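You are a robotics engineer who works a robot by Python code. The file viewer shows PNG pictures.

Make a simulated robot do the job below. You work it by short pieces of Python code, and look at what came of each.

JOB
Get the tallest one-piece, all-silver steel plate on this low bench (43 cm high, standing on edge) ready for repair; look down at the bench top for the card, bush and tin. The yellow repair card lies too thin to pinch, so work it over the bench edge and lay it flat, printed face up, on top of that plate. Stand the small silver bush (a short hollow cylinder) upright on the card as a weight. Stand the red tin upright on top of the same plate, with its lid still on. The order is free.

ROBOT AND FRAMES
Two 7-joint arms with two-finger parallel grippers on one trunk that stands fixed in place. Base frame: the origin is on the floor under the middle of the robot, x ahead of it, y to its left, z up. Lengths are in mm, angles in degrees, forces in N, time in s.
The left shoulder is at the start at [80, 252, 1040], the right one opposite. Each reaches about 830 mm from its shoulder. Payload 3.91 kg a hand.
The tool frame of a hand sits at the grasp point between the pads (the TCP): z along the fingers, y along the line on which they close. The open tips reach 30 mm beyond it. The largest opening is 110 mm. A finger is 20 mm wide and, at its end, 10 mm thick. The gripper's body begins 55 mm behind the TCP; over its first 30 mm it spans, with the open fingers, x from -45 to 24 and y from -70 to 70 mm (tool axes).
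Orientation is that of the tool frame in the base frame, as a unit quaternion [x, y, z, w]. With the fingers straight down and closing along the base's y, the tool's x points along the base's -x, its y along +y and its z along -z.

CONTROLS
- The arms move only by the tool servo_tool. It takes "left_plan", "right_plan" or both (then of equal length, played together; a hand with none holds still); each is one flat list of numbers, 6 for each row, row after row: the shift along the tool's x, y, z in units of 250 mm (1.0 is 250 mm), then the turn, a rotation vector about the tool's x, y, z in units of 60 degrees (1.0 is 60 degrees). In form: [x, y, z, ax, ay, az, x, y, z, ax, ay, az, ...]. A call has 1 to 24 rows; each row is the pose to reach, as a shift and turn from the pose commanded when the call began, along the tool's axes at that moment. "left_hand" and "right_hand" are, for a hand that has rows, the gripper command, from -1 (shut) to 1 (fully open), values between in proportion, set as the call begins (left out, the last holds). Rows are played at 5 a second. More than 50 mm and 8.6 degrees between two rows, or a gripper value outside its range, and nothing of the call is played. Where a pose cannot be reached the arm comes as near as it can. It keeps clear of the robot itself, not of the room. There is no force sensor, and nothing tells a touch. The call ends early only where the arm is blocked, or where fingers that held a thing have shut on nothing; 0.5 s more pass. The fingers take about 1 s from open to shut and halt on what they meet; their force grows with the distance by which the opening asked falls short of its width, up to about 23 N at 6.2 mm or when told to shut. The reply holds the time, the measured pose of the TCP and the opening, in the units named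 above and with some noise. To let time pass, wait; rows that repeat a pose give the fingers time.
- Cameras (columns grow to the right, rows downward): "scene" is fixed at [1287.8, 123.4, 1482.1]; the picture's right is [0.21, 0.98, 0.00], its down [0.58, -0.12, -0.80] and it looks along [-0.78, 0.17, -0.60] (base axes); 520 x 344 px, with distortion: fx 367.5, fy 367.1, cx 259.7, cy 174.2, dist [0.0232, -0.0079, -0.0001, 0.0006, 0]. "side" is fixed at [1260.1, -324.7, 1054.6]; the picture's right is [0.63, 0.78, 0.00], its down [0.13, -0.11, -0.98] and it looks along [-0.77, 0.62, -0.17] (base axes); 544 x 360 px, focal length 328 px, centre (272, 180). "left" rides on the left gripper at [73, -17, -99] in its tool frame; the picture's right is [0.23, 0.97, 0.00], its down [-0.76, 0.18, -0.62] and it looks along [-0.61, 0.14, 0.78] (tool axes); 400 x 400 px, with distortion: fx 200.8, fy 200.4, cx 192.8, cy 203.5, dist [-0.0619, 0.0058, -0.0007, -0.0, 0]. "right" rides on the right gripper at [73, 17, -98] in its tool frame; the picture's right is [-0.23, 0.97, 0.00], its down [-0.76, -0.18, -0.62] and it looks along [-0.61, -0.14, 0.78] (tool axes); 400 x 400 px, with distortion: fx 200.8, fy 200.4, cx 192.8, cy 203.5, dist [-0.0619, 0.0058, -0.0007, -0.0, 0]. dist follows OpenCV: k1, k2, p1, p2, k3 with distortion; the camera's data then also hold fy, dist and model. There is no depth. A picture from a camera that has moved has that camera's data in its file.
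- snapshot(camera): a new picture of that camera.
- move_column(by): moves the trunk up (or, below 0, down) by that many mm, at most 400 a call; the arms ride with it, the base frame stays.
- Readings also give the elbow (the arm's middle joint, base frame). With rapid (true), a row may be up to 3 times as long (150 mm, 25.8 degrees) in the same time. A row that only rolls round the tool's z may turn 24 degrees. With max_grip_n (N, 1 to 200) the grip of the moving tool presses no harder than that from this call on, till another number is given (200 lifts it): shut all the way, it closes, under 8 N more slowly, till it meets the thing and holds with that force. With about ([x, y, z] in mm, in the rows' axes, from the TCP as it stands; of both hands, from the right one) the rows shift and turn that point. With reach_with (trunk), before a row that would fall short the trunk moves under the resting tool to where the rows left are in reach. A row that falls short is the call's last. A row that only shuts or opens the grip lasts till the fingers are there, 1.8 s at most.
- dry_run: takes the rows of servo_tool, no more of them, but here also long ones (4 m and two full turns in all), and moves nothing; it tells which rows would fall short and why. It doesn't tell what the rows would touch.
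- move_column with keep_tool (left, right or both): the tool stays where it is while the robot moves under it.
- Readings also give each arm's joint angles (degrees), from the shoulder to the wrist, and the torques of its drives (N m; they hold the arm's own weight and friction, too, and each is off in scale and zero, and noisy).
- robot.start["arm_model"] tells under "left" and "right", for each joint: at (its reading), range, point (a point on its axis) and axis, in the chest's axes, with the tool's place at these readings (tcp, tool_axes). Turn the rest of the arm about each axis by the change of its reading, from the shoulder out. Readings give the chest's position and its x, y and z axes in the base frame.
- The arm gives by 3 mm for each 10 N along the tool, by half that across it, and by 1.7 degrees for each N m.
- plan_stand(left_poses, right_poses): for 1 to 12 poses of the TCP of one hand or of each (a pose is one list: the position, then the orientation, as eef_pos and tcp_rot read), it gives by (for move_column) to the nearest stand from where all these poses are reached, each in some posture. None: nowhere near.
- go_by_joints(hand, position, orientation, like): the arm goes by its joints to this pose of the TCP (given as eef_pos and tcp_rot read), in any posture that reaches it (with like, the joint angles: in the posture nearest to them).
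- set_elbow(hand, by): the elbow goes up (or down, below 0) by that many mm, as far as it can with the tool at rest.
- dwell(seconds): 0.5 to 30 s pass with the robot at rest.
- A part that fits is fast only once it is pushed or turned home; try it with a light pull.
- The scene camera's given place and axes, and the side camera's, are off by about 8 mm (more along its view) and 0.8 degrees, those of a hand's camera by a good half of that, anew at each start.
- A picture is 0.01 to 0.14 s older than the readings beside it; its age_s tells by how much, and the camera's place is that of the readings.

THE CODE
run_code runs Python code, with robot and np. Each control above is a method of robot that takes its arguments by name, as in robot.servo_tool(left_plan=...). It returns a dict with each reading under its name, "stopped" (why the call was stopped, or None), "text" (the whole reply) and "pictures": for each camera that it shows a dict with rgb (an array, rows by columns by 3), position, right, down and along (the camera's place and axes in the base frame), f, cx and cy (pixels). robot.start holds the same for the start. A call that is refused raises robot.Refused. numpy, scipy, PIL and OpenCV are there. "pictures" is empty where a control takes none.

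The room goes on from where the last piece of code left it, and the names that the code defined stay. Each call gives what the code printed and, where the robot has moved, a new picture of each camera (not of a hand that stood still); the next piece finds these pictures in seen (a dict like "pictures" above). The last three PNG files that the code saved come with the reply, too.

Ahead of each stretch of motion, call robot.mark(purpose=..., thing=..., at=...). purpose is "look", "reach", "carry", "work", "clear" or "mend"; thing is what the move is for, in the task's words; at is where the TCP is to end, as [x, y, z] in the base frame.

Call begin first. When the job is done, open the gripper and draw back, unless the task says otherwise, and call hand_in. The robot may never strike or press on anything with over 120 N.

Request:
begin()

```text
The code runs in /workdir/runs/start0.
clock: 0.0
left_eef_pos: [386.3, 410.1, 1193.1]
left_tcp_rot: [-0.001, 1.0, 0.0, 0.0]
left_opening: 109.7
left_joint angles: [28.2, 126.9, 36.4, 92.9, 131.5, -111.5, 25.3]
left_joint torques: [8.86, 11.81, 4.82, -4.22, 0.01, -0.05, 0.0]
left_elbow: [122.3, 506.6, 1252.1]
right_eef_pos: [425.8, -65.0, 1226.9]
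right_tcp_rot: [0.0, 1.0, 0.0, 0.0]
right_opening: 110.1
right_joint angles: [167.1, 15.5, -83.8, 74.9, -50.8, 115.2, -109.1]
right_joint torques: [15.64, 2.11, 3.89, -3.49, -0.07, 0.03, -0.08]
right_elbow: [315.1, -312.0, 1268.0]
trunk travel left (down, up): [-301.0, 213.0]
chest position: [65.0, -0.4, 1051.2]
chest axes: [[0.8334, 0.0002, -0.5527], [-0.0002, 1.0, 0.0], [0.5527, 0.0001, 0.8334]]
at 0 s; pictures: scene, right, left, side
```

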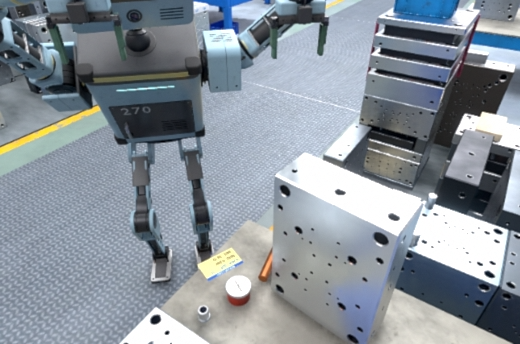

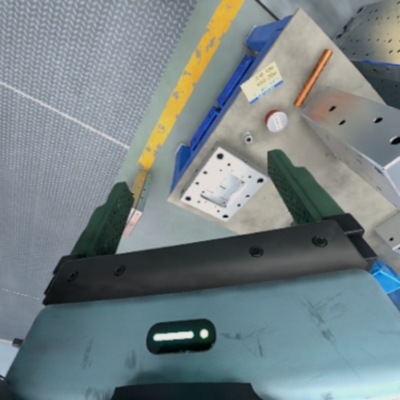

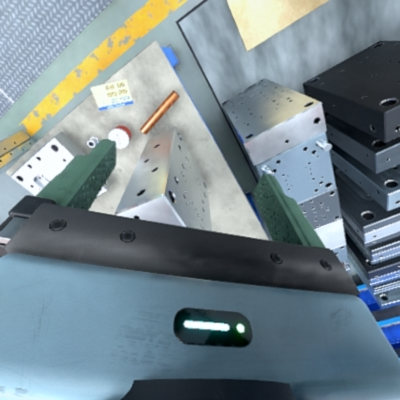

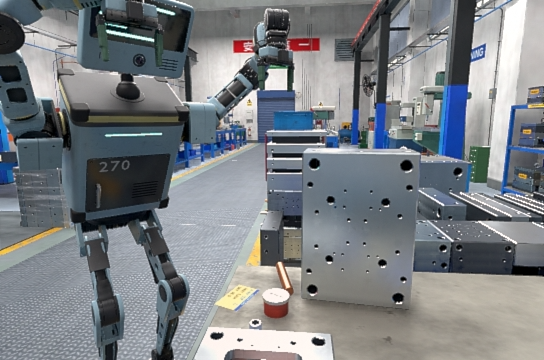

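```python
import numpy as np, cv2, json
from PIL import Image
s=robot.start
for k,v in s.items():
    if k not in('pictures','text'): print(k,v)
for c,p in s['pictures'].items():
    print(c,{k:v for k,v in p.items() if k!='rgb'})
def crop(p,box,sc,name,grid=10):
    im=p['rgb'] if isinstance(p,dict) else p
    x0,y0,x1,y1=box
    c=cv2.resize(np.ascontiguousarray(im[y0:y1,x0:x1]),None,fx=sc,fy=sc,interpolation=cv2.INTER_CUBIC)
    if grid:
        for x in range((x0//grid+1)*grid,x1,grid):
            X=int((x-x0+.5)*sc); cv2.line(c,(X,0),(X,6),(255,0,255),1); cv2.putText(c,str(x),(X-12,18),0,.38,(255,0,255),1)
        for y in range((y0//grid+1)*grid,y1,grid):
            Y=int((y-y0+.5)*sc); cv2.line(c,(0,Y),(6,Y),(255,0,255),1); cv2.putText(c,str(y),(8,Y+4),0,.38,(255,0,255),1)
        for x in range((x0//grid+1)*grid,x1,grid):
            for y in range((y0//grid+1)*grid,y1,grid):
                cv2.circle(c,(int((x-x0+.5)*sc),int((y-y0+.5)*sc)),1,(255,0,255),-1)
    Image.fromarray(c).save(name)
P0=s['pictures']
crop(P0['scene'],(170,210,290,335),8,'a.png')
crop(P0['side'],(195,250,320,350),8,'b.png')
crop(P0['left'],(70,30,200,160),8,'c.png')
```

```text
stopped None
clock 0.0
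left_eef_pos [386.3, 410.1, 1193.1]
left_tcp_rot [-0.001, 1.0, 0.0, 0.0]
left_opening 109.7
left_joint angles [28.2, 126.9, 36.4, 92.9, 131.5, -111.5, 25.3]
left_joint torques [8.86, 11.81, 4.82, -4.22, 0.01, -0.05, 0.0]
left_elbow [122.3, 506.6, 1252.1]
right_eef_pos [425.8, -65.0, 1226.9]
right_tcp_rot [0.0, 1.0, 0.0, 0.0]
right_opening 110.1
right_joint angles [167.1, 15.5, -83.8, 74.9, -50.8, 115.2, -109.1]
right_joint torques [15.64, 2.11, 3.89, -3.49, -0.07, 0.03, -0.08]
right_elbow [315.1, -312.0, 1268.0]
trunk travel left (down, up) [-301.0, 213.0]
chest position [65.0, -0.4, 1051.2]
chest axes [[0.8334, 0.0002, -0.5527], [-0.0002, 1.0, 0.0], [0.5527, 0.0001, 0.8334]]
arm_model {'left': {'at': [28.18, 126.91, 36.45, 92.87, 131.54, -111.53, 25.29], 'range': [[-66.0, 170.0], [-23.0, 147.0], [-147.0, 147.0], [2.0, 144.0], [-164.0, 164.0], [-115.0, 115.0], [-172.0, 172.0]], 'point': [[20.0, 182.0, 0.0], [20.0, 252.0, 0.0], [-8.3, 331.8, 52.9], [-59.8, 507.4, 200.1], [-18.6, 491.9, 293.0], [85.5, 409.1, 454.1], [115.9, 409.1, 408.2]], 'axis': [[0.0, -1.0, 0.0], [0.8815, 0.0, 0.4722], [0.2836, -0.7996, -0.5294], [0.8274, 0.4831, -0.2865], [-0.4984, 0.3963, -0.7711], [-0.3549, -0.9047, -0.2357], [-0.553, -0.0001, 0.8332]], 'slides': [False, False, False, False, False, False, False], 'tcp': [190.6, 409.1, 295.8], 'tool_axes': [[-0.8332, -0.0013, -0.553], [-0.0011, 1.0, -0.0006], [0.553, 0.0001, -0.8332]]}, 'right': {'at': [167.08, 15.5, -83.82, 74.88, -50.76, 115.16, -109.15], 'range': [[-66.0, 170.0], [-23.0, 147.0], [-147.0, 147.0], [2.0, 144.0], [-164.0, 164.0], [-115.0, 115.0], [-172.0, 172.0]], 'point': [[20.0, -182.0, 0.0], [20.0, -252.0, 0.0], [41.5, -278.7, 93.8], [90.3, -312.2, 321.1], [98.1, -243.4, 397.0], [100.7, -64.7, 505.2], [131.1, -64.7, 459.4]], 'axis':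 [[0.0, -1.0, 0.0], [0.9747, 0.0, -0.2235], [0.2154, -0.2673, 0.9392], [-0.9755, -0.1037, 0.1942], [0.0122, 0.8552, 0.5182], [-0.7873, 0.3277, -0.5222], [0.5527, -0.0001, -0.8334]], 'slides': [False, False, False, False, False, False, False], 'tcp': [205.7, -64.7, 346.9], 'tool_axes': [[-0.8334, -0.0003, -0.5527], [-0.0002, 1.0, -0.0003], [0.5527, -0.0001, -0.8334]]}}
scene {'position': array([1287.8,  123.4, 1482.1]), 'right': array([0.2061, 0.9785, 0.    ]), 'down': array([ 0.5846, -0.1232, -0.8019]), 'along': array([-0.7847,  0.1653, -0.5974]), 'f': 367.5, 'cx': 259.7, 'cy': 174.2, 'fy': 367.1, 'dist': array([ 0.0232, -0.0079, -0.0001,  0.0006,  0.    ]), 'model': 'radial', 'age_s': 0.12}
right {'position': array([ 355.1,  -48.4, 1324.6]), 'right': array([ 2.268e-01,  9.740e-01, -5.000e-04]), 'down': array([ 0.7621, -0.1771,  0.6229]), 'along': array([ 0.6065, -0.1416, -0.7823]), 'f': 200.8, 'cx': 192.8, 'cy': 203.5, 'fy': 200.4, 'dist': array([-0.0619,  0.0058, -0.0007, -0.    ,  0.    ]), 'model': 'radial', 'age_s': 0.046}
left {'position': array([ 312.7,  391.8, 1290.2]), 'right': array([-2.283e-01,  9.736e-01, -2.000e-04]), 'down': array([0.761 , 0.1785, 0.6237]), 'along': array([ 0.6073,  0.1423, -0.7816]), 'f': 200.8, 'cx': 192.8, 'cy': 203.5, 'fy': 200.4, 'dist': array([-0.0619,  0.0058, -0.0007, -0.    ,  0.    ]), 'model': 'radial', 'age_s': 0.021}
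side {'position': array([1260.1, -324.7, 1054.6]), 'right': array([0.6296, 0.7769, 0.    ]), 'down': array([ 0.1343, -0.1088, -0.985 ]), 'along': array([-0.7652,  0.6202, -0.1728]), 'f': 328.3, 'cx': 272.0, 'cy': 180.0, 'age_s': 0.115}
at 0 s; pictures: a.png, b.png, c.png
```

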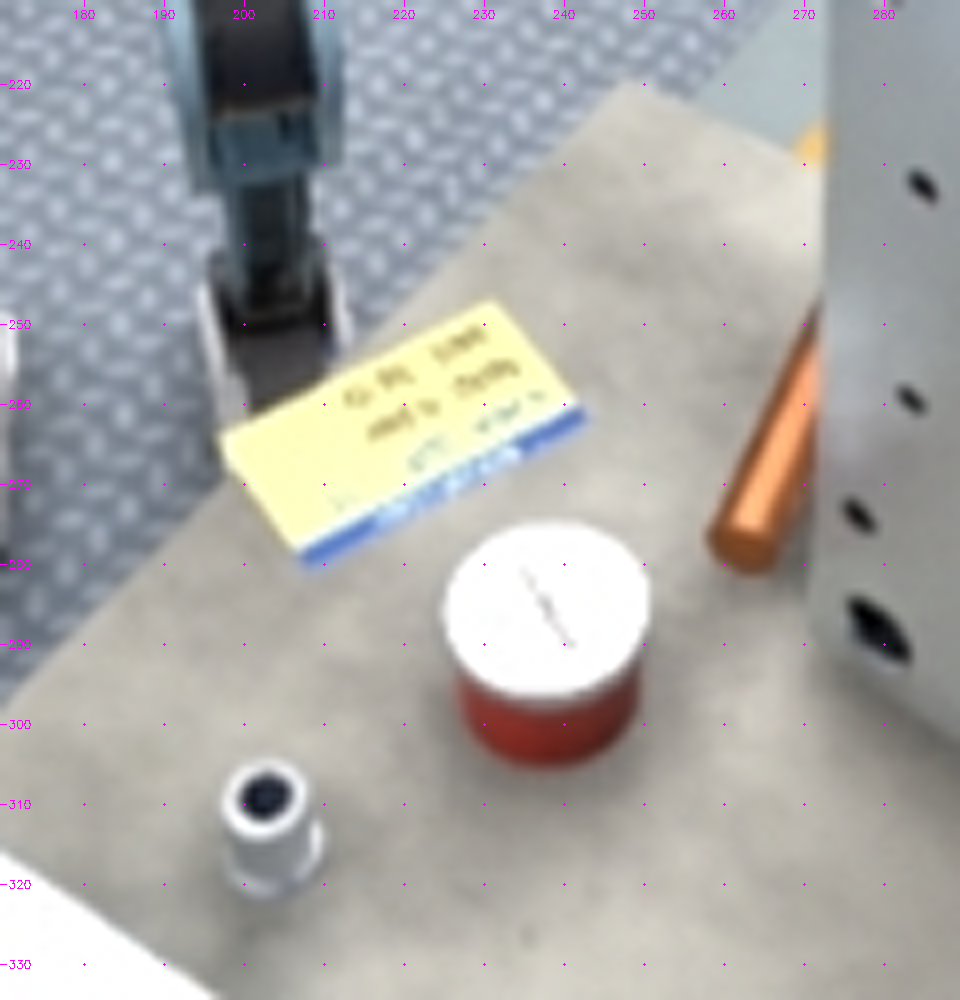

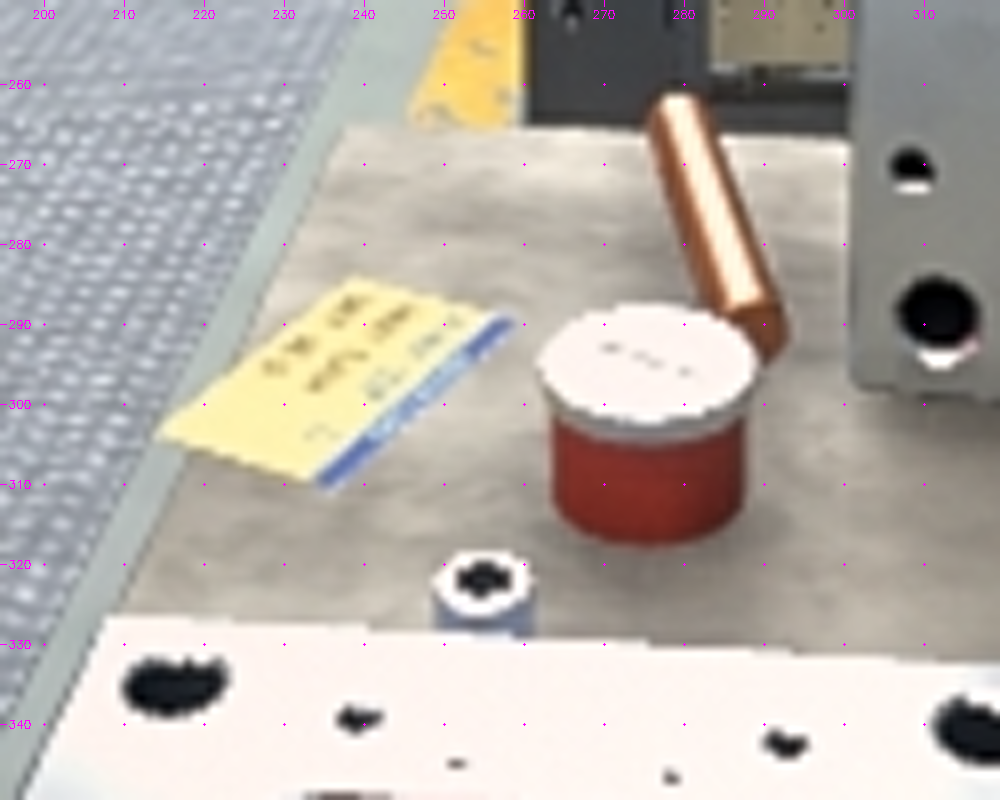

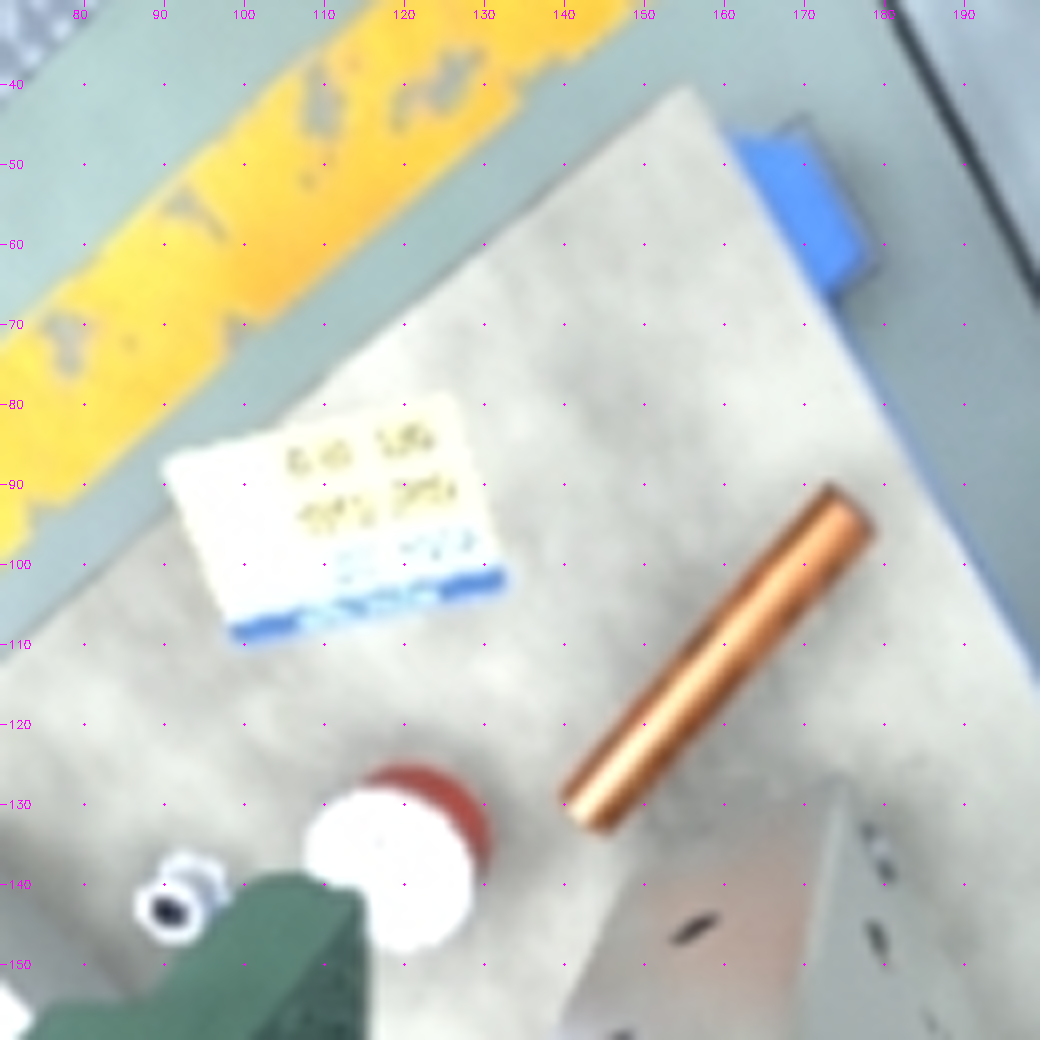

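```python
crop(P0['right'],(220,0,345,155),7,'a.png')
crop(P0['side'],(290,135,440,320),6,'b.png')
crop(P0['scene'],(260,140,440,344),5,'c.png')
```

```text
at 0 s; pictures: a.png, b.png, c.png
```

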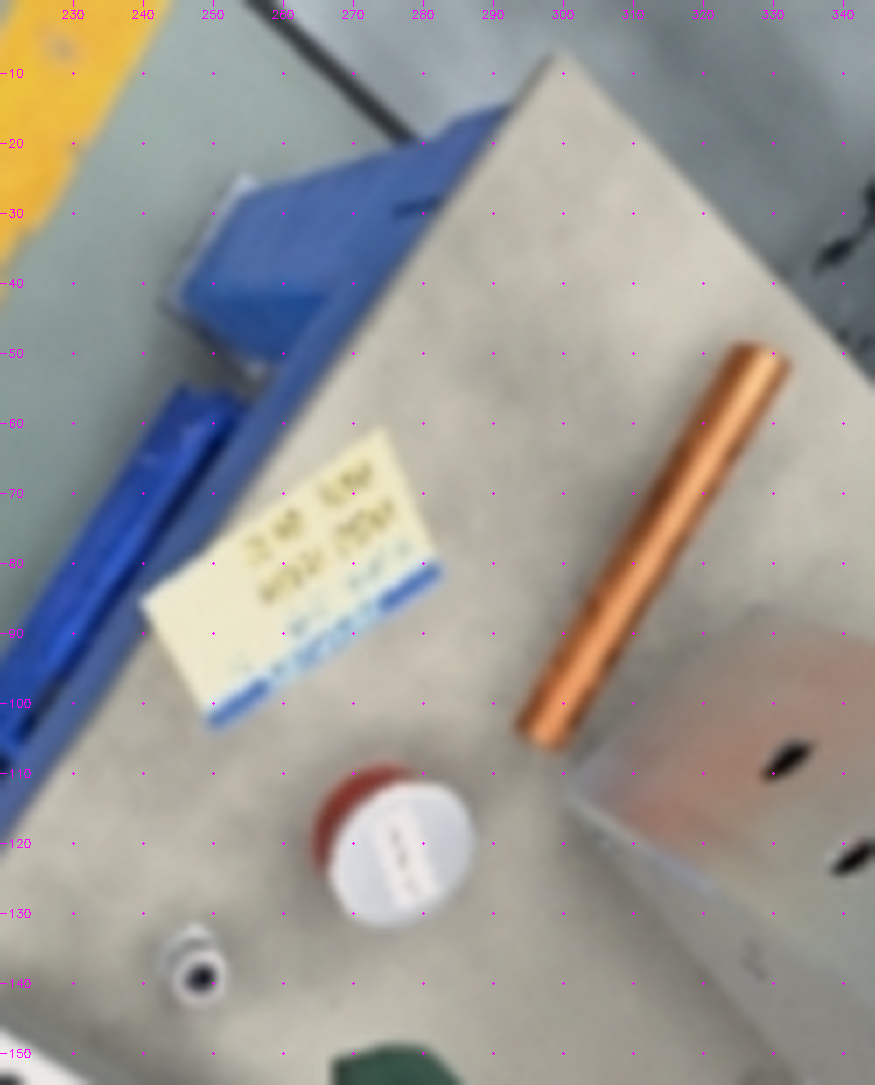

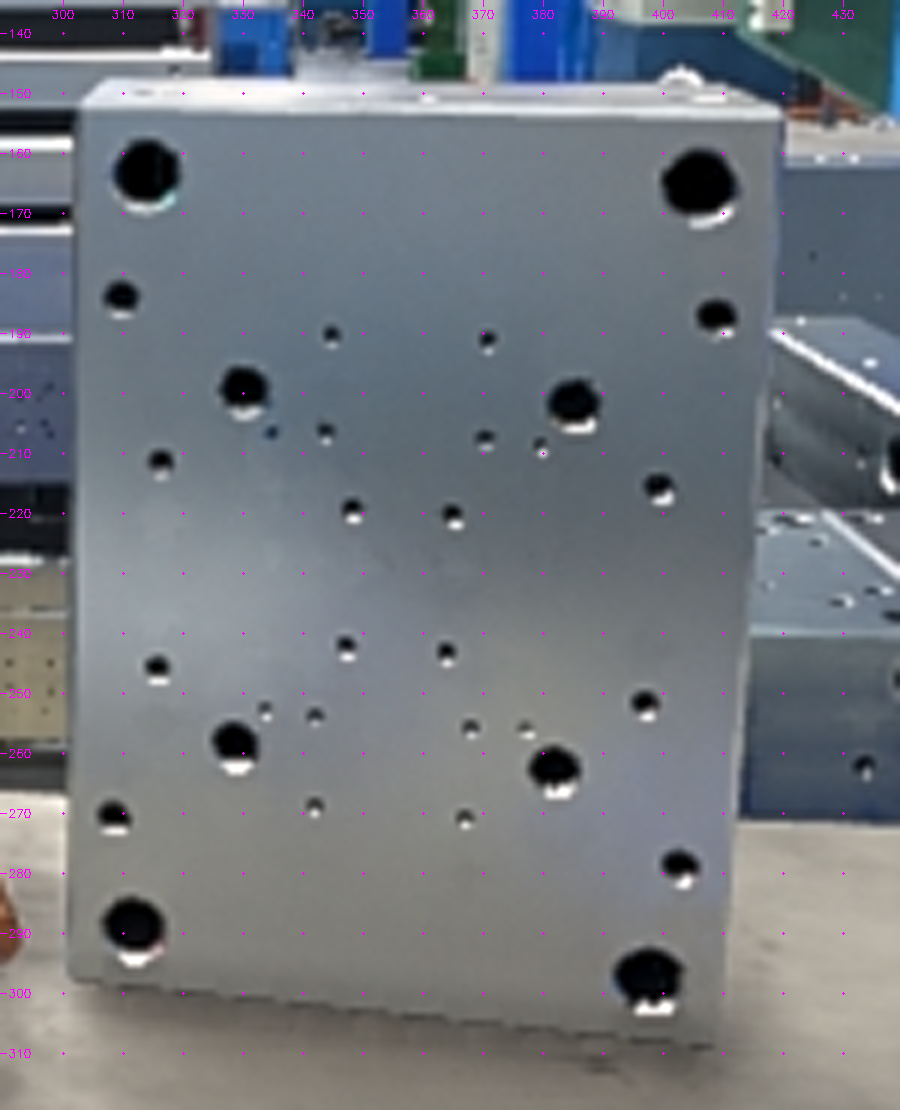

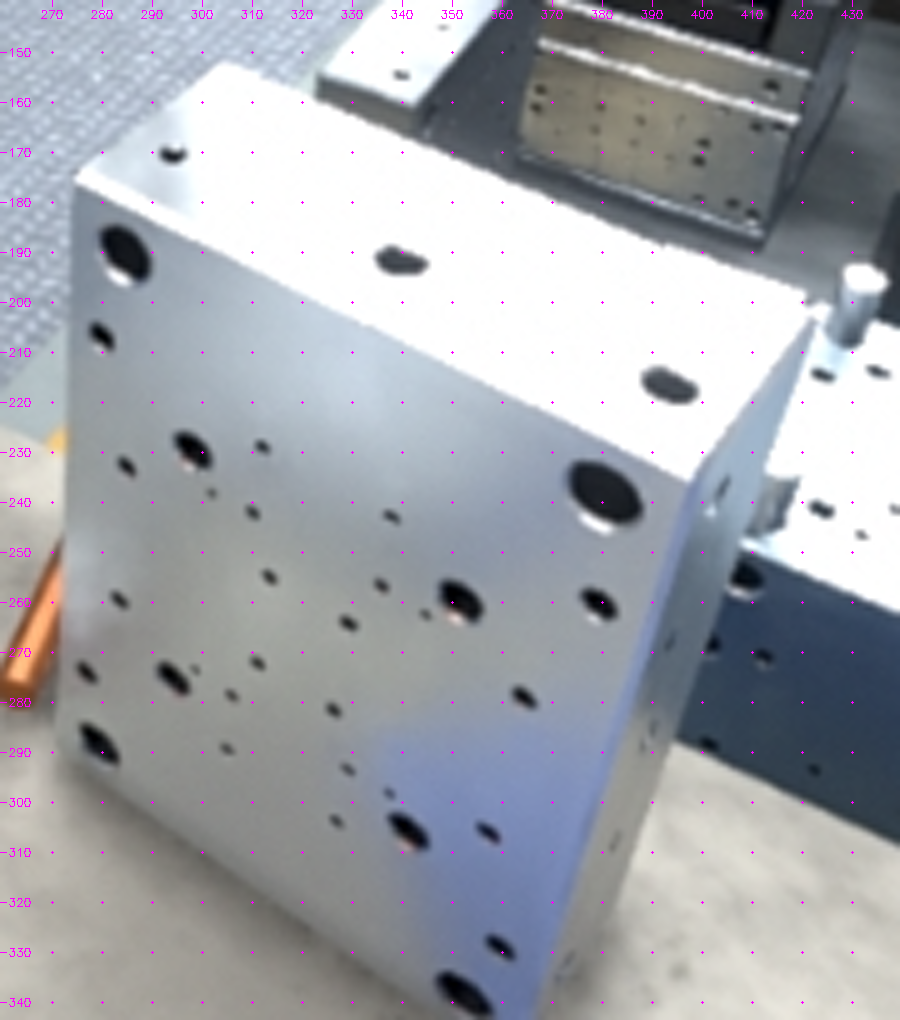

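```python
crop(P0['right'],(100,0,400,280),3.5,'a2.png',20)
crop(P0['left'],(0,0,400,280),3,'b2.png',20)
crop(P0['scene'],(0,0,520,344),2.5,'c2.png',20)
```

```text
at 0 s; pictures: a2.png, b2.png, c2.png
```

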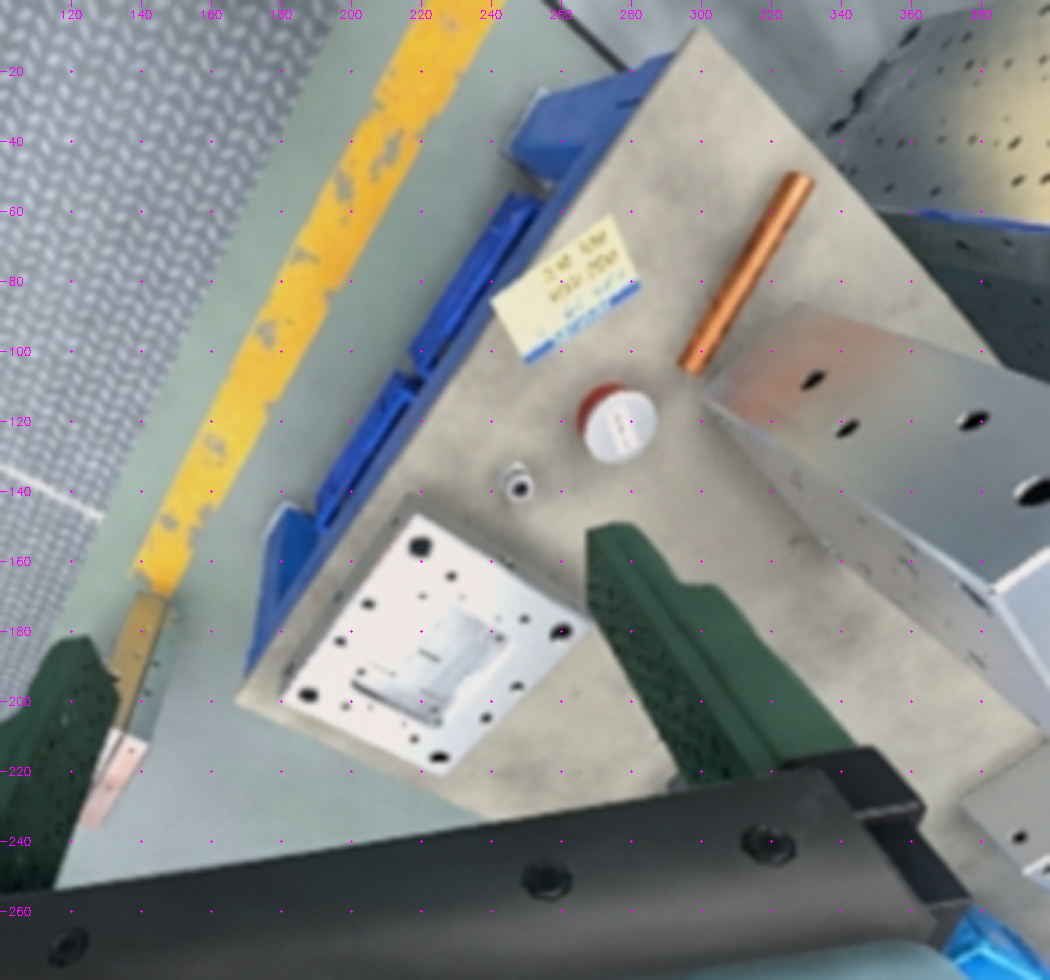

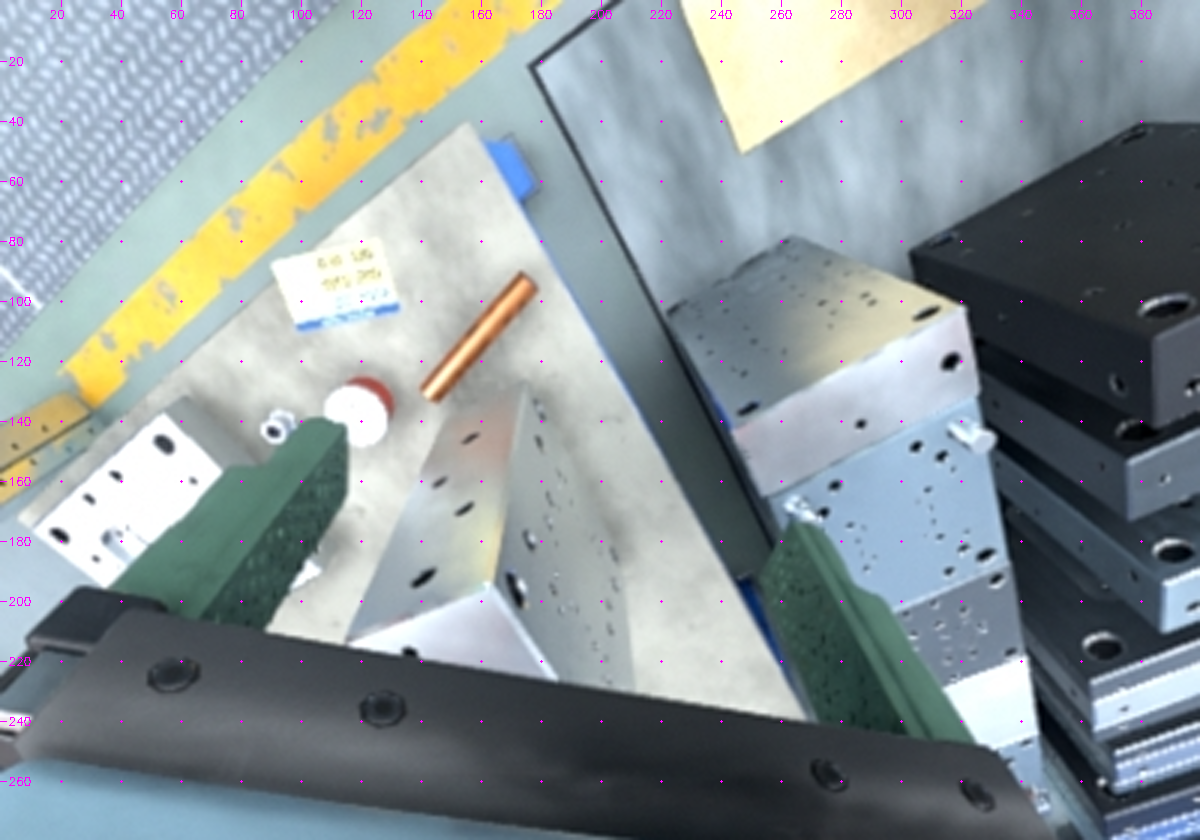

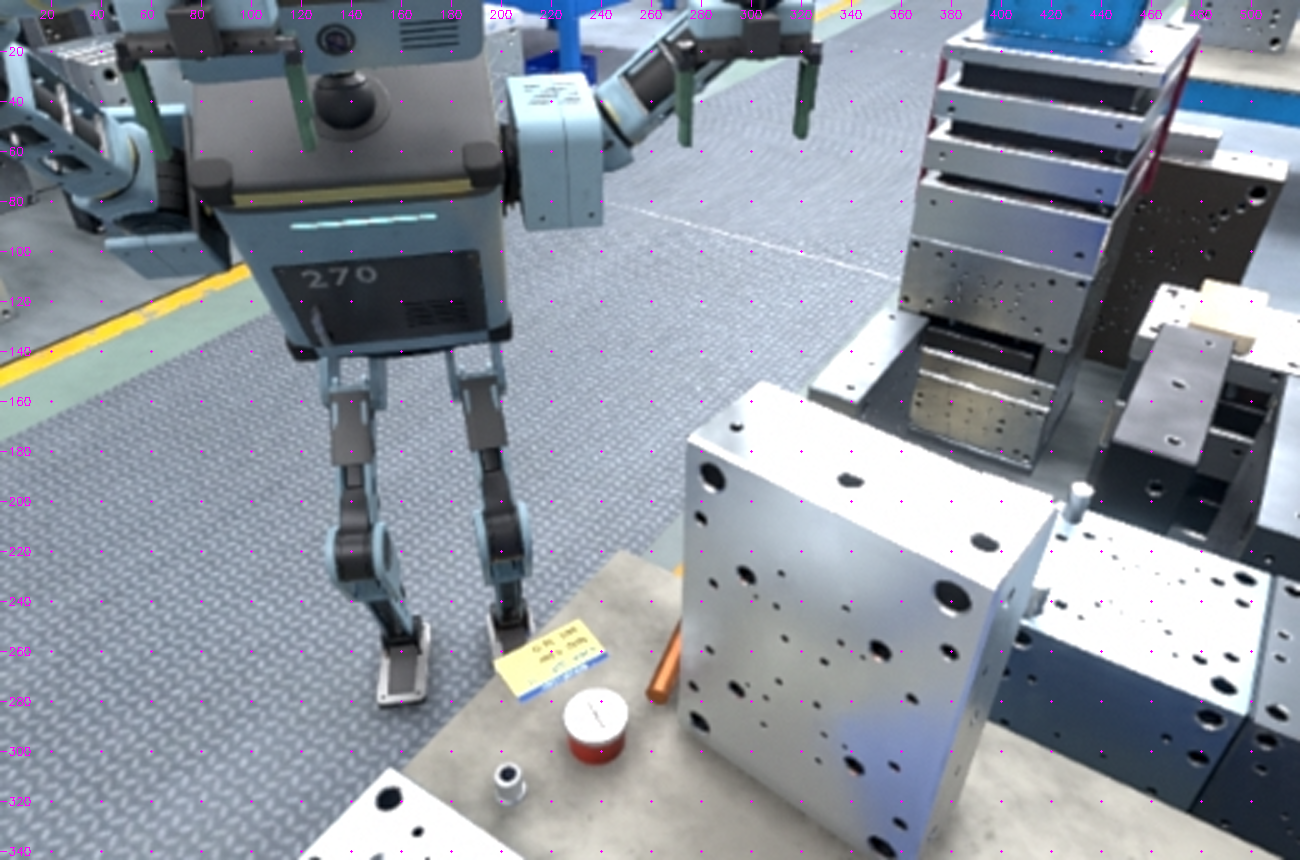

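```python
from scipy.spatial.transform import Rotation as Rot
from scipy.optimize import least_squares
np.set_printoptions(precision=1,suppress=True,linewidth=150)
def camR(p): return np.array([p['right'],p['down'],p['along']],float)
def adj(p,d):
    q=dict(p); R=camR(p); R2=Rot.from_rotvec(np.radians(d[3:])).as_matrix()@R
    q['right'],q['down'],q['along']=R2; q['position']=np.array(p['position'])+R.T@d[:3]; return q
def proj(p,X):
    X=np.atleast_2d(X).astype(float); c=(X-p['position'])@camR(p).T
    x=c[:,0]/c[:,2]; y=c[:,1]/c[:,2]
    k=p.get('dist',None)
    if k is not None:
        r=x*x+y*y; g=1+k[0]*r+k[1]*r*r+k[4]*r**3
        x,y=x*g+2*k[2]*x*y+k[3]*(r+2*x*x), y*g+k[2]*(r+2*y*y)+2*k[3]*x*y
    return np.c_[p['f']*x+p['cx'],p.get('fy',p['f'])*y+p['cy']].squeeze()
def ray(p,uv):
    K=np.array([[p['f'],0,p['cx']],[0,p.get('fy',p['f']),p['cy']],[0,0,1.]])
    k=p.get('dist',None); k=np.zeros(5) if k is None else np.array(k,float)
    n=cv2.undistortPointsIter(np.array([[uv]],float),K,k,None,None,(3,50,1e-9))[0,0]
    d=camR(p).T@np.r_[n,1]; return d/np.linalg.norm(d)
def onz(p,uv,z):
    d=ray(p,uv); return p['position']+d*(z-p['position'][2])/d[2]
def tri(obs):
    A=np.zeros((3,3));b=np.zeros(3)
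    for p,uv in obs:
        d=ray(p,uv);M=np.eye(3)-np.outer(d,d);A+=M;b+=M@p['position']
    return np.linalg.solve(A,b)
O={
'A':dict(scene=(196.6,264.2),side=(213.6,303.7),left=(89.6,87.7),right=(239.4,85.6)),
'B':dict(scene=(231,247),side=(238.7,284),left=(126,78.5),right=(274,60.5)),
'C':dict(scene=(243.3,261.7),side=(259.3,289),left=(133.1,103.3),right=(283,82)),
'D':dict(scene=(207.8,280.9),side=(235.3,311),left=(99,110.3),right=(250,104)),
'K':dict(scene=(248,219.3),side=(237.3,265.2),left=(155.3,40),right=(299.5,6.5)),
'tin':dict(scene=(237.8,285.3),side=(275.5,294.8),left=(118.2,138),right=(277,121.5)),
'bush':dict(scene=(202.6,309),side=(255,321.8),left=(90.6,143.3),right=(248.3,139.2)),
'T1':dict(scene=(275,175),side=(302,152),left=(115,213),right=(383,168)),
'T2':dict(scene=(304,152),side=(307,147.5),left=(163,194)),
'T3':dict(scene=(397.5,235.5),side=(420,153)),
'T4':dict(scene=(423,200),side=(411,149)),
'h1':dict(scene=(284.6,190.8),side=(314,163.8)),
'h2':dict(scene=(380.6,239),side=(406,165.7)),
'h3':dict(scene=(279.5,288.7),side=(311.7,289.7)),
'h4':dict(scene=(351.7,260.3),side=(385,202)),
'h5':dict(scene=(341.2,306.3),side=(381.8,263)),
'h6':dict(scene=(298,230),side=(330,200)),
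'F1':dict(scene=(155.5,307.5),side=(207.6,326.5),right=(218.5,146.5),left=(55,138)),
'F1h':dict(scene=(155.5,319.3),side=(216.3,335.3),right=(219.7,156),left=(54.5,147.5)),
}
cams=['scene','side','left','right']
names=list(O)
X0=np.array([tri([(P0[c],uv) for c,uv in O[n].items()]) for n in names])
def res(v):
    D=v[:24].reshape(4,6);X=v[24:].reshape(-1,3);r=[]
    C={c:adj(P0[c],D[i]) for i,c in enumerate(cams)}
    for n,x in zip(names,X):
        for c,uv in O[n].items(): r+=list((proj(C[c],x)-uv)/(1.0 if n[0] in'TF' else 0.4))
    for i,c in enumerate(cams):
        sg=np.array([5,5,8,.5,.5,.5])*(1 if i<2 else .55); r+=list(D[i]/sg)
    r+=list((X[:4,2]-X[4,2])/.7); r+=list((X[8:11,2]-X[7,2])/1.)
    return np.array(r)
sol=least_squares(res,np.r_[np.zeros(24),X0.ravel()],loss='soft_l1')
Dc=dict(zip(cams,sol.x[:24].reshape(4,6)));X=dict(zip(names,sol.x[24:].reshape(-1,3)))
for c in cams: print(c,np.round(Dc[c],2).tolist())
for n,x0 in zip(names,X0): print(n,x0,X[n],[ (proj(adj(P0[c],Dc[c]),X[n])-uv) for c,uv in O[n].items()])
for a,b in['AB','BC','CD','DA',('T1','T2'),('T1','T3'),('T3','T4'),('T2','T4')]: print(a,b,np.linalg.norm(X[a]-X[b]),np.degrees(np.arctan2(*(X[b]-X[a])[[1,0]])))
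```

```text
scene [2.39, 2.45, 9.7, -0.01, 0.24, 0.15]
side [-2.63, 3.97, 0.35, 0.09, -0.27, -0.53]
left [-0.14, 1.27, -0.84, 0.09, -0.44, 0.13]
right [-0.14, 0.35, -2.75, 0.05, 0.16, -0.12]
A [489.8  83.9 548.2] [490.7  84.2 544.6] [array([-0.1,  0.5]), array([0. , 0.1]), array([-0. , -0.3]), array([ 0.2, -0.1])]
B [438.9 202.1 547.7] [439.5 202.4 544.4] [array([0.2, 0.1]), array([-0.2,  0. ]), array([-0.1,  0.2]), array([ 0. , -0.2])]
C [509.5 231.  549.6] [510.  231.7 544.9] [array([0. , 0.2]), array([-0. ,  0.4]), array([0.2, 0. ]), array([-0.1, -0.3])]
D [558.4 113.4 546.6] [559.4 113.5 544.1] [array([-0.1, -0.1]), array([ 0.4, -0.3]), array([ 0. , -0.1]), array([-0.4,  0.2])]
K [315.6 280.5 544.8] [316.4 280.6 544.3] [array([-0.3, -0.6]), array([ 0.3, -0.6]), array([-0.4, -0.1]), array([0.3, 0.2])]
tin [626.7 196.4 593. ] [627.8 197.1 590. ] [array([-0., -0.]), array([-0.3,  0. ]), array([0.4, 0.2]), array([0. , 0.1])]
bush [674.9  91.9 581.5] [676.3  92.4 578.8] [array([0.1, 0. ]), array([-0.3, -0. ]), array([0.3, 0.2]), array([-0.1,  0.1])]
T1 [625.6 295.2 972.6] [628.4 296.  970.8] [array([-0.4, -0.3]), array([ 0.6, -0.2]), array([-0.6,  0.5]), array([ 0.4, -0.3])]
T2 [549.4 389.7 976.1] [552.1 390.2 971. ] [array([0.3, 0.1]), array([0. , 0.6]), array([-0.1, -0.2])]
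T3 [862.1 474.9 978.1] [860.  476.3 970.9] [array([0.1, 0.1]), array([-0.2,  0.1])]
T4 [781.8 577.5 978.5] [779.  578.1 970.9] [array([0.4, 0.6]), array([-1.3, -0.1])]
h1 [652.9 314.6 944. ] [652.7 314.8 939.1] [array([0.1, 0.1]), array([-0.1, -0.1])]
h2 [835.8 460.9 944.7] [833.9 462.  937.9] [array([-0. , -0.1]), array([0.1, 0. ])]
h3 [656.2 313.6 581.6] [651.4 314.5 573.4] [array([-0., -0.]), array([0., 0.])]
h4 [801.8 430.  848.6] [799.1 431.4 841.4] [array([-0.1, -0.1]), array([0.1, 0.1])]
h5 [804.5 427.8 681.4] [800.  430.  672.3] [array([-0.1, -0.1]), array([0.1, 0.1])]
h6 [689.2 342.2 846.9] [687.3 342.7 841.1] [array([0.1, 0.1]), array([-0.1, -0.1])]
F1 [665.  -25.4 612.4] [666.7 -25.9 611.4] [array([ 0.7, -0.7]), array([0.5, 0.6]), array([-0.4,  0.4]), array([-1.6, -0.2])]
F1h [702.5 -27.1 614.7] [703.9 -26.8 612.4] [array([-0.,  0.]), array([ 0. , -0.1]), array([-0.3, -0. ]), array([0.2, 0.1])]
A B 128.8670300497795 113.40052746275607
B C 76.33562627484636 22.53681495144877
C D 128.1317081255601 -67.32600805050447
D A 74.70335962224007 -156.90809279280947
T1 T2 121.26360044386252 129.00048457528555
T1 T3 293.4842680458508 37.89538368357621
T3 T4 130.12353180751865 128.52104807996892
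T2 T4 294.5358647490799 39.62209463462302
at 0 s; pictures: none, as the robot has not moved
```

```python
C0={c:adj(P0[c],Dc[c]) for c in cams}
ZB=544.3; ZP=971
for c,pts in dict(scene=[(170,298),(185,282.5),(198,270),(213,254.5),(230,237)],left=[(70,112),(90.5,94),(110,77.5),(130,61.5),(7,171)],right=[(220,121),(240.5,89.5),(260,62),(280,33.5),(167,199)],side=[(209,326),(218,307),(227,288),(196.5,350)]).items():
    for uv in pts: print(c,uv,onz(C0[c],uv,ZB))
print('rod',tri([(C0['left'],(143,131.3)),(C0['right'],(296.5,104.5)),(C0['scene'],(262.5,277.5))]),tri([(C0['left'],(176,93)),(C0['right'],(329,50.3)),(C0['side'],(279,264))]))
for uv in[(294.2,170.5),(339.8,191.8),(393.5,216.6)]: print('hole',onz(C0['scene'],uv,ZP))
for uv in[(218.5,146.5),(180,198.5),(226.5,221.5),(269,177.5)]: print('flat',onz(C0['right'],uv,612))
for c,pts in dict(scene=[(225,285.5),(250.8,285)],side=[(261.6,295),(289.4,295)]).items(): print('lid',np.linalg.norm(onz(C0[c],pts[0],590)-onz(C0[c],pts[1],590)))
print('body',np.linalg.norm(onz(C0['side'],(263.6,310),548)-onz(C0['side'],(287.6,310),548)))
for c,pts in dict(scene=[(197.2,309),(208.2,309)],side=[(248.7,322),(261.2,322)]).items(): print('bush',np.linalg.norm(onz(C0[c],pts[0],579)-onz(C0[c],pts[1],579)))
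def top(p,z,box,sc,name=None,step=50):
    x0,x1,y0,y1=box
    xs=np.arange(x1,x0,-1/sc);ys=np.arange(y1,y0,-1/sc)
    Yg,Xg=np.meshgrid(ys,xs)
    uv=proj(p,np.c_[Xg.ravel(),Yg.ravel(),np.full(Xg.size,z)]).astype(np.float32).reshape(*Xg.shape,2)
    im=cv2.remap(np.ascontiguousarray(p['rgb']),uv[...,0],uv[...,1],cv2.INTER_CUBIC)
    for x in range((x0//step+1)*step,x1,step):
        cv2.putText(im,str(x),(2,int((x1-x)*sc)+4),0,.4,(255,0,255),1)
        for y in range((y0//step+1)*step,y1,step):
            cv2.circle(im,(int((y1-y)*sc),int((x1-x)*sc)),1,(255,0,255),-1)
    for y in range((y0//step+1)*step,y1,step): cv2.putText(im,str(y),(int((y1-y)*sc)-12,12),0,.4,(255,0,255),1)
    if name: Image.fromarray(im).save(name)
    return im
top(C0['right'],ZB,(250,950,-300,600),1.1,'a.png');top(C0['scene'],ZP,(500,900,250,620),2.2,'b.png')
ims=[robot.snapshot(camera='scene')['pictures']['scene']['rgb'].astype(float) for i in range(8)]
crop(np.mean(ims,0).astype(np.uint8),(190,268,260,328),14,'c.png')
```

```text
scene (170, 298) [597.5   0.8 544.3]
scene (185, 282.5) [551.7  45.6 544.3]
scene (198, 270) [512.5  87.4 544.3]
scene (213, 254.5) [459.2 139.7 544.3]
scene (230, 237) [393.1 204.9 544.3]
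left (70, 112) [587.6   9.6 544.3]
left (90.5, 94) [511.3  86.1 544.3]
left (110, 77.5) [446.8 151.4 544.3]
left (130, 61.5) [388.2 212.3 544.3]
left (7, 171) [ 905.5 -306.2  544.3]
right (220, 121) [595.2  -0.6 544.3]
right (240.5, 89.5) [503.8  86.  544.3]
right (260, 62) [435.  157.1 544.3]
right (280, 33.5) [370.7 222.3 544.3]
right (167, 199) [ 904.5 -309.5  544.3]
side (209, 326) [573.7  24.1 544.3]
side (218, 307) [512.6  85.6 544.3]
side (227, 288) [437.4 161.2 544.3]
side (196.5, 350) [634.8 -41.  544.3]
rod [593.2 276.5 560.4] [442.6 369.6 563.9]
hole [622.  344.3 971. ]
hole [716.9 418.9 971. ]
hole [811.1 493.8 971. ]
flat [665.3 -24.4 612. ]
flat [ 867.5 -229.4  612. ]
flat [1056.9  -45.1  612. ]
flat [846.2 160.4 612. ]
lid 73.75588363876479
lid 75.1030433190806
body 65.10766559520037
bush 29.980293373085402
bush 29.963175811400337
at 0 s; pictures: a.png, b.png, c.png
```

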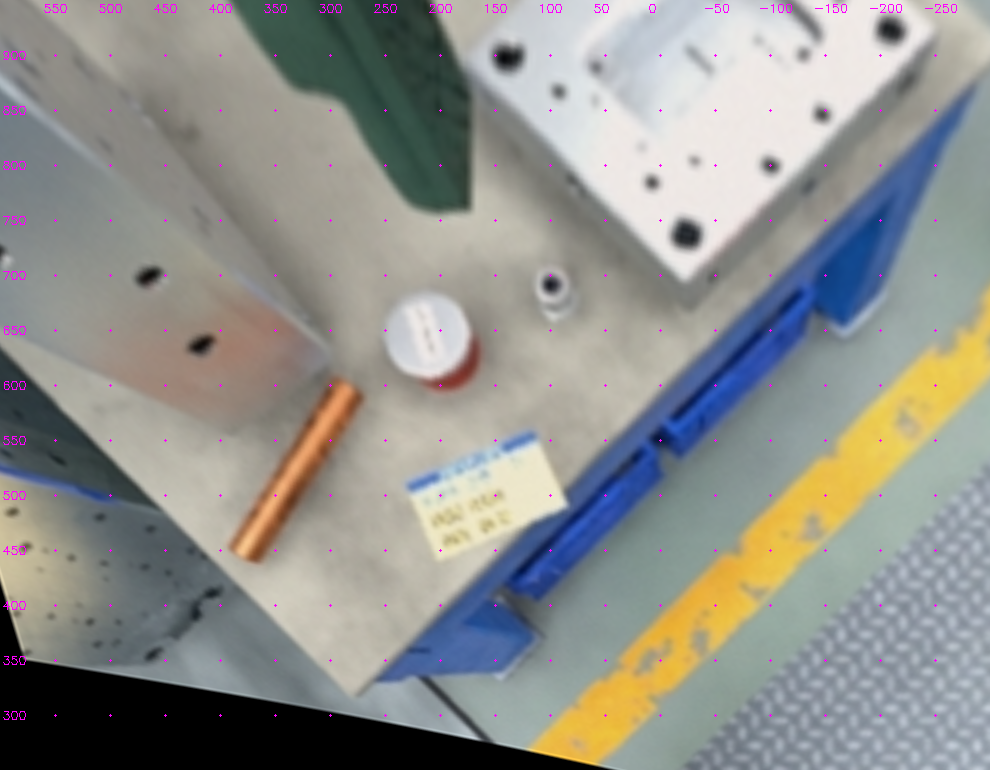

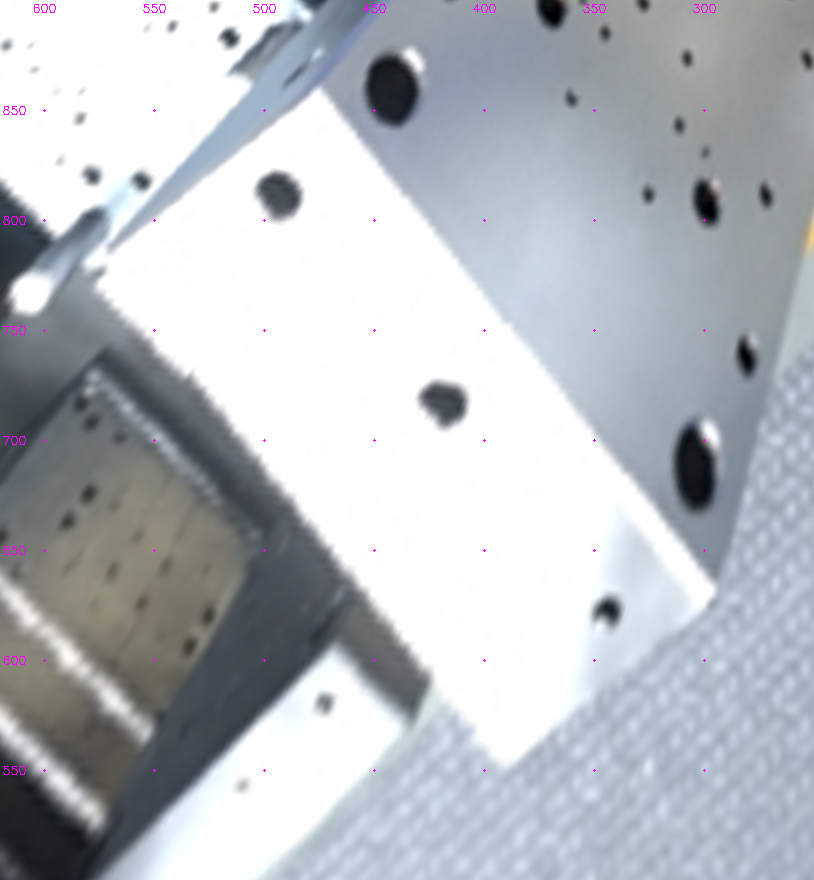

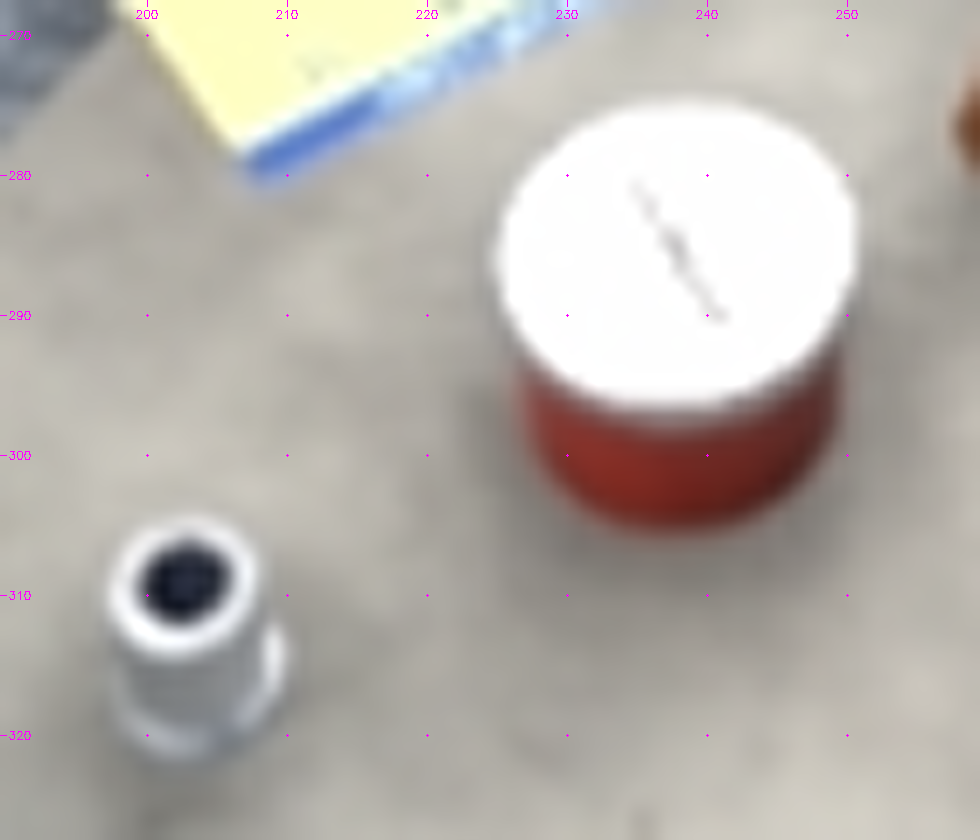

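```python
def snap(c,n=6):
    ps=[robot.snapshot(camera=c)['pictures'][c] for i in range(n)]
    p=dict(ps[-1]); p['rgb']=np.mean([q['rgb'].astype(float) for q in ps],0).round().astype(np.uint8)
    for k in('position','right','down','along'): p[k]=np.mean([q[k] for q in ps],0)
    return p
S0={c:snap(c,8) for c in cams}
def pose(r,h): return np.array(r[h+'_eef_pos'],float),Rot.from_quat(r[h+'_tcp_rot']).as_matrix()
out=[]
for h,yy in(('left',-55),('left',55),('right',55),('right',-55)):
    p,R=pose(s,h); sc=7
    zs=np.arange(-60,45,1/sc);xs=np.arange(30,-30,-1/sc)
    Z,Xx=np.meshgrid(zs,xs)
    W=p+np.c_[Xx.ravel(),np.full(Z.size,yy),Z.ravel()]@R.T
    uv=proj(C0[h],W).astype(np.float32).reshape(*Z.shape,2)
    im=cv2.remap(S0[h]['rgb'],uv[...,0],uv[...,1],cv2.INTER_CUBIC)
    im=(255*(im/255.)**.6).astype(np.uint8)
    for z in range(-50,41,10):
        for x in(-20,-10,0,10,20): cv2.circle(im,(int((z+60)*sc),int((30-x)*sc)),2 if x or z else 4,(255,0,255),-1)
    out.append(im)
Image.fromarray(np.vstack([np.hstack(out[:2]),np.hstack(out[2:])])).save('a.png')
crop(S0['side'],(225,0,325,105),9,'b.png')
crop(S0['side'],(250,278,300,325),20,'c.png',5)
for c in cams: print(c,S0[c]['position']-P0[c]['position'])
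```

```text
scene [ 0. -0.  0.]
side [0. 0. 0.]
left [0. 0. 0.]
right [-0.  0.  0.]
at 0 s; pictures: a.png, b.png, c.png
```

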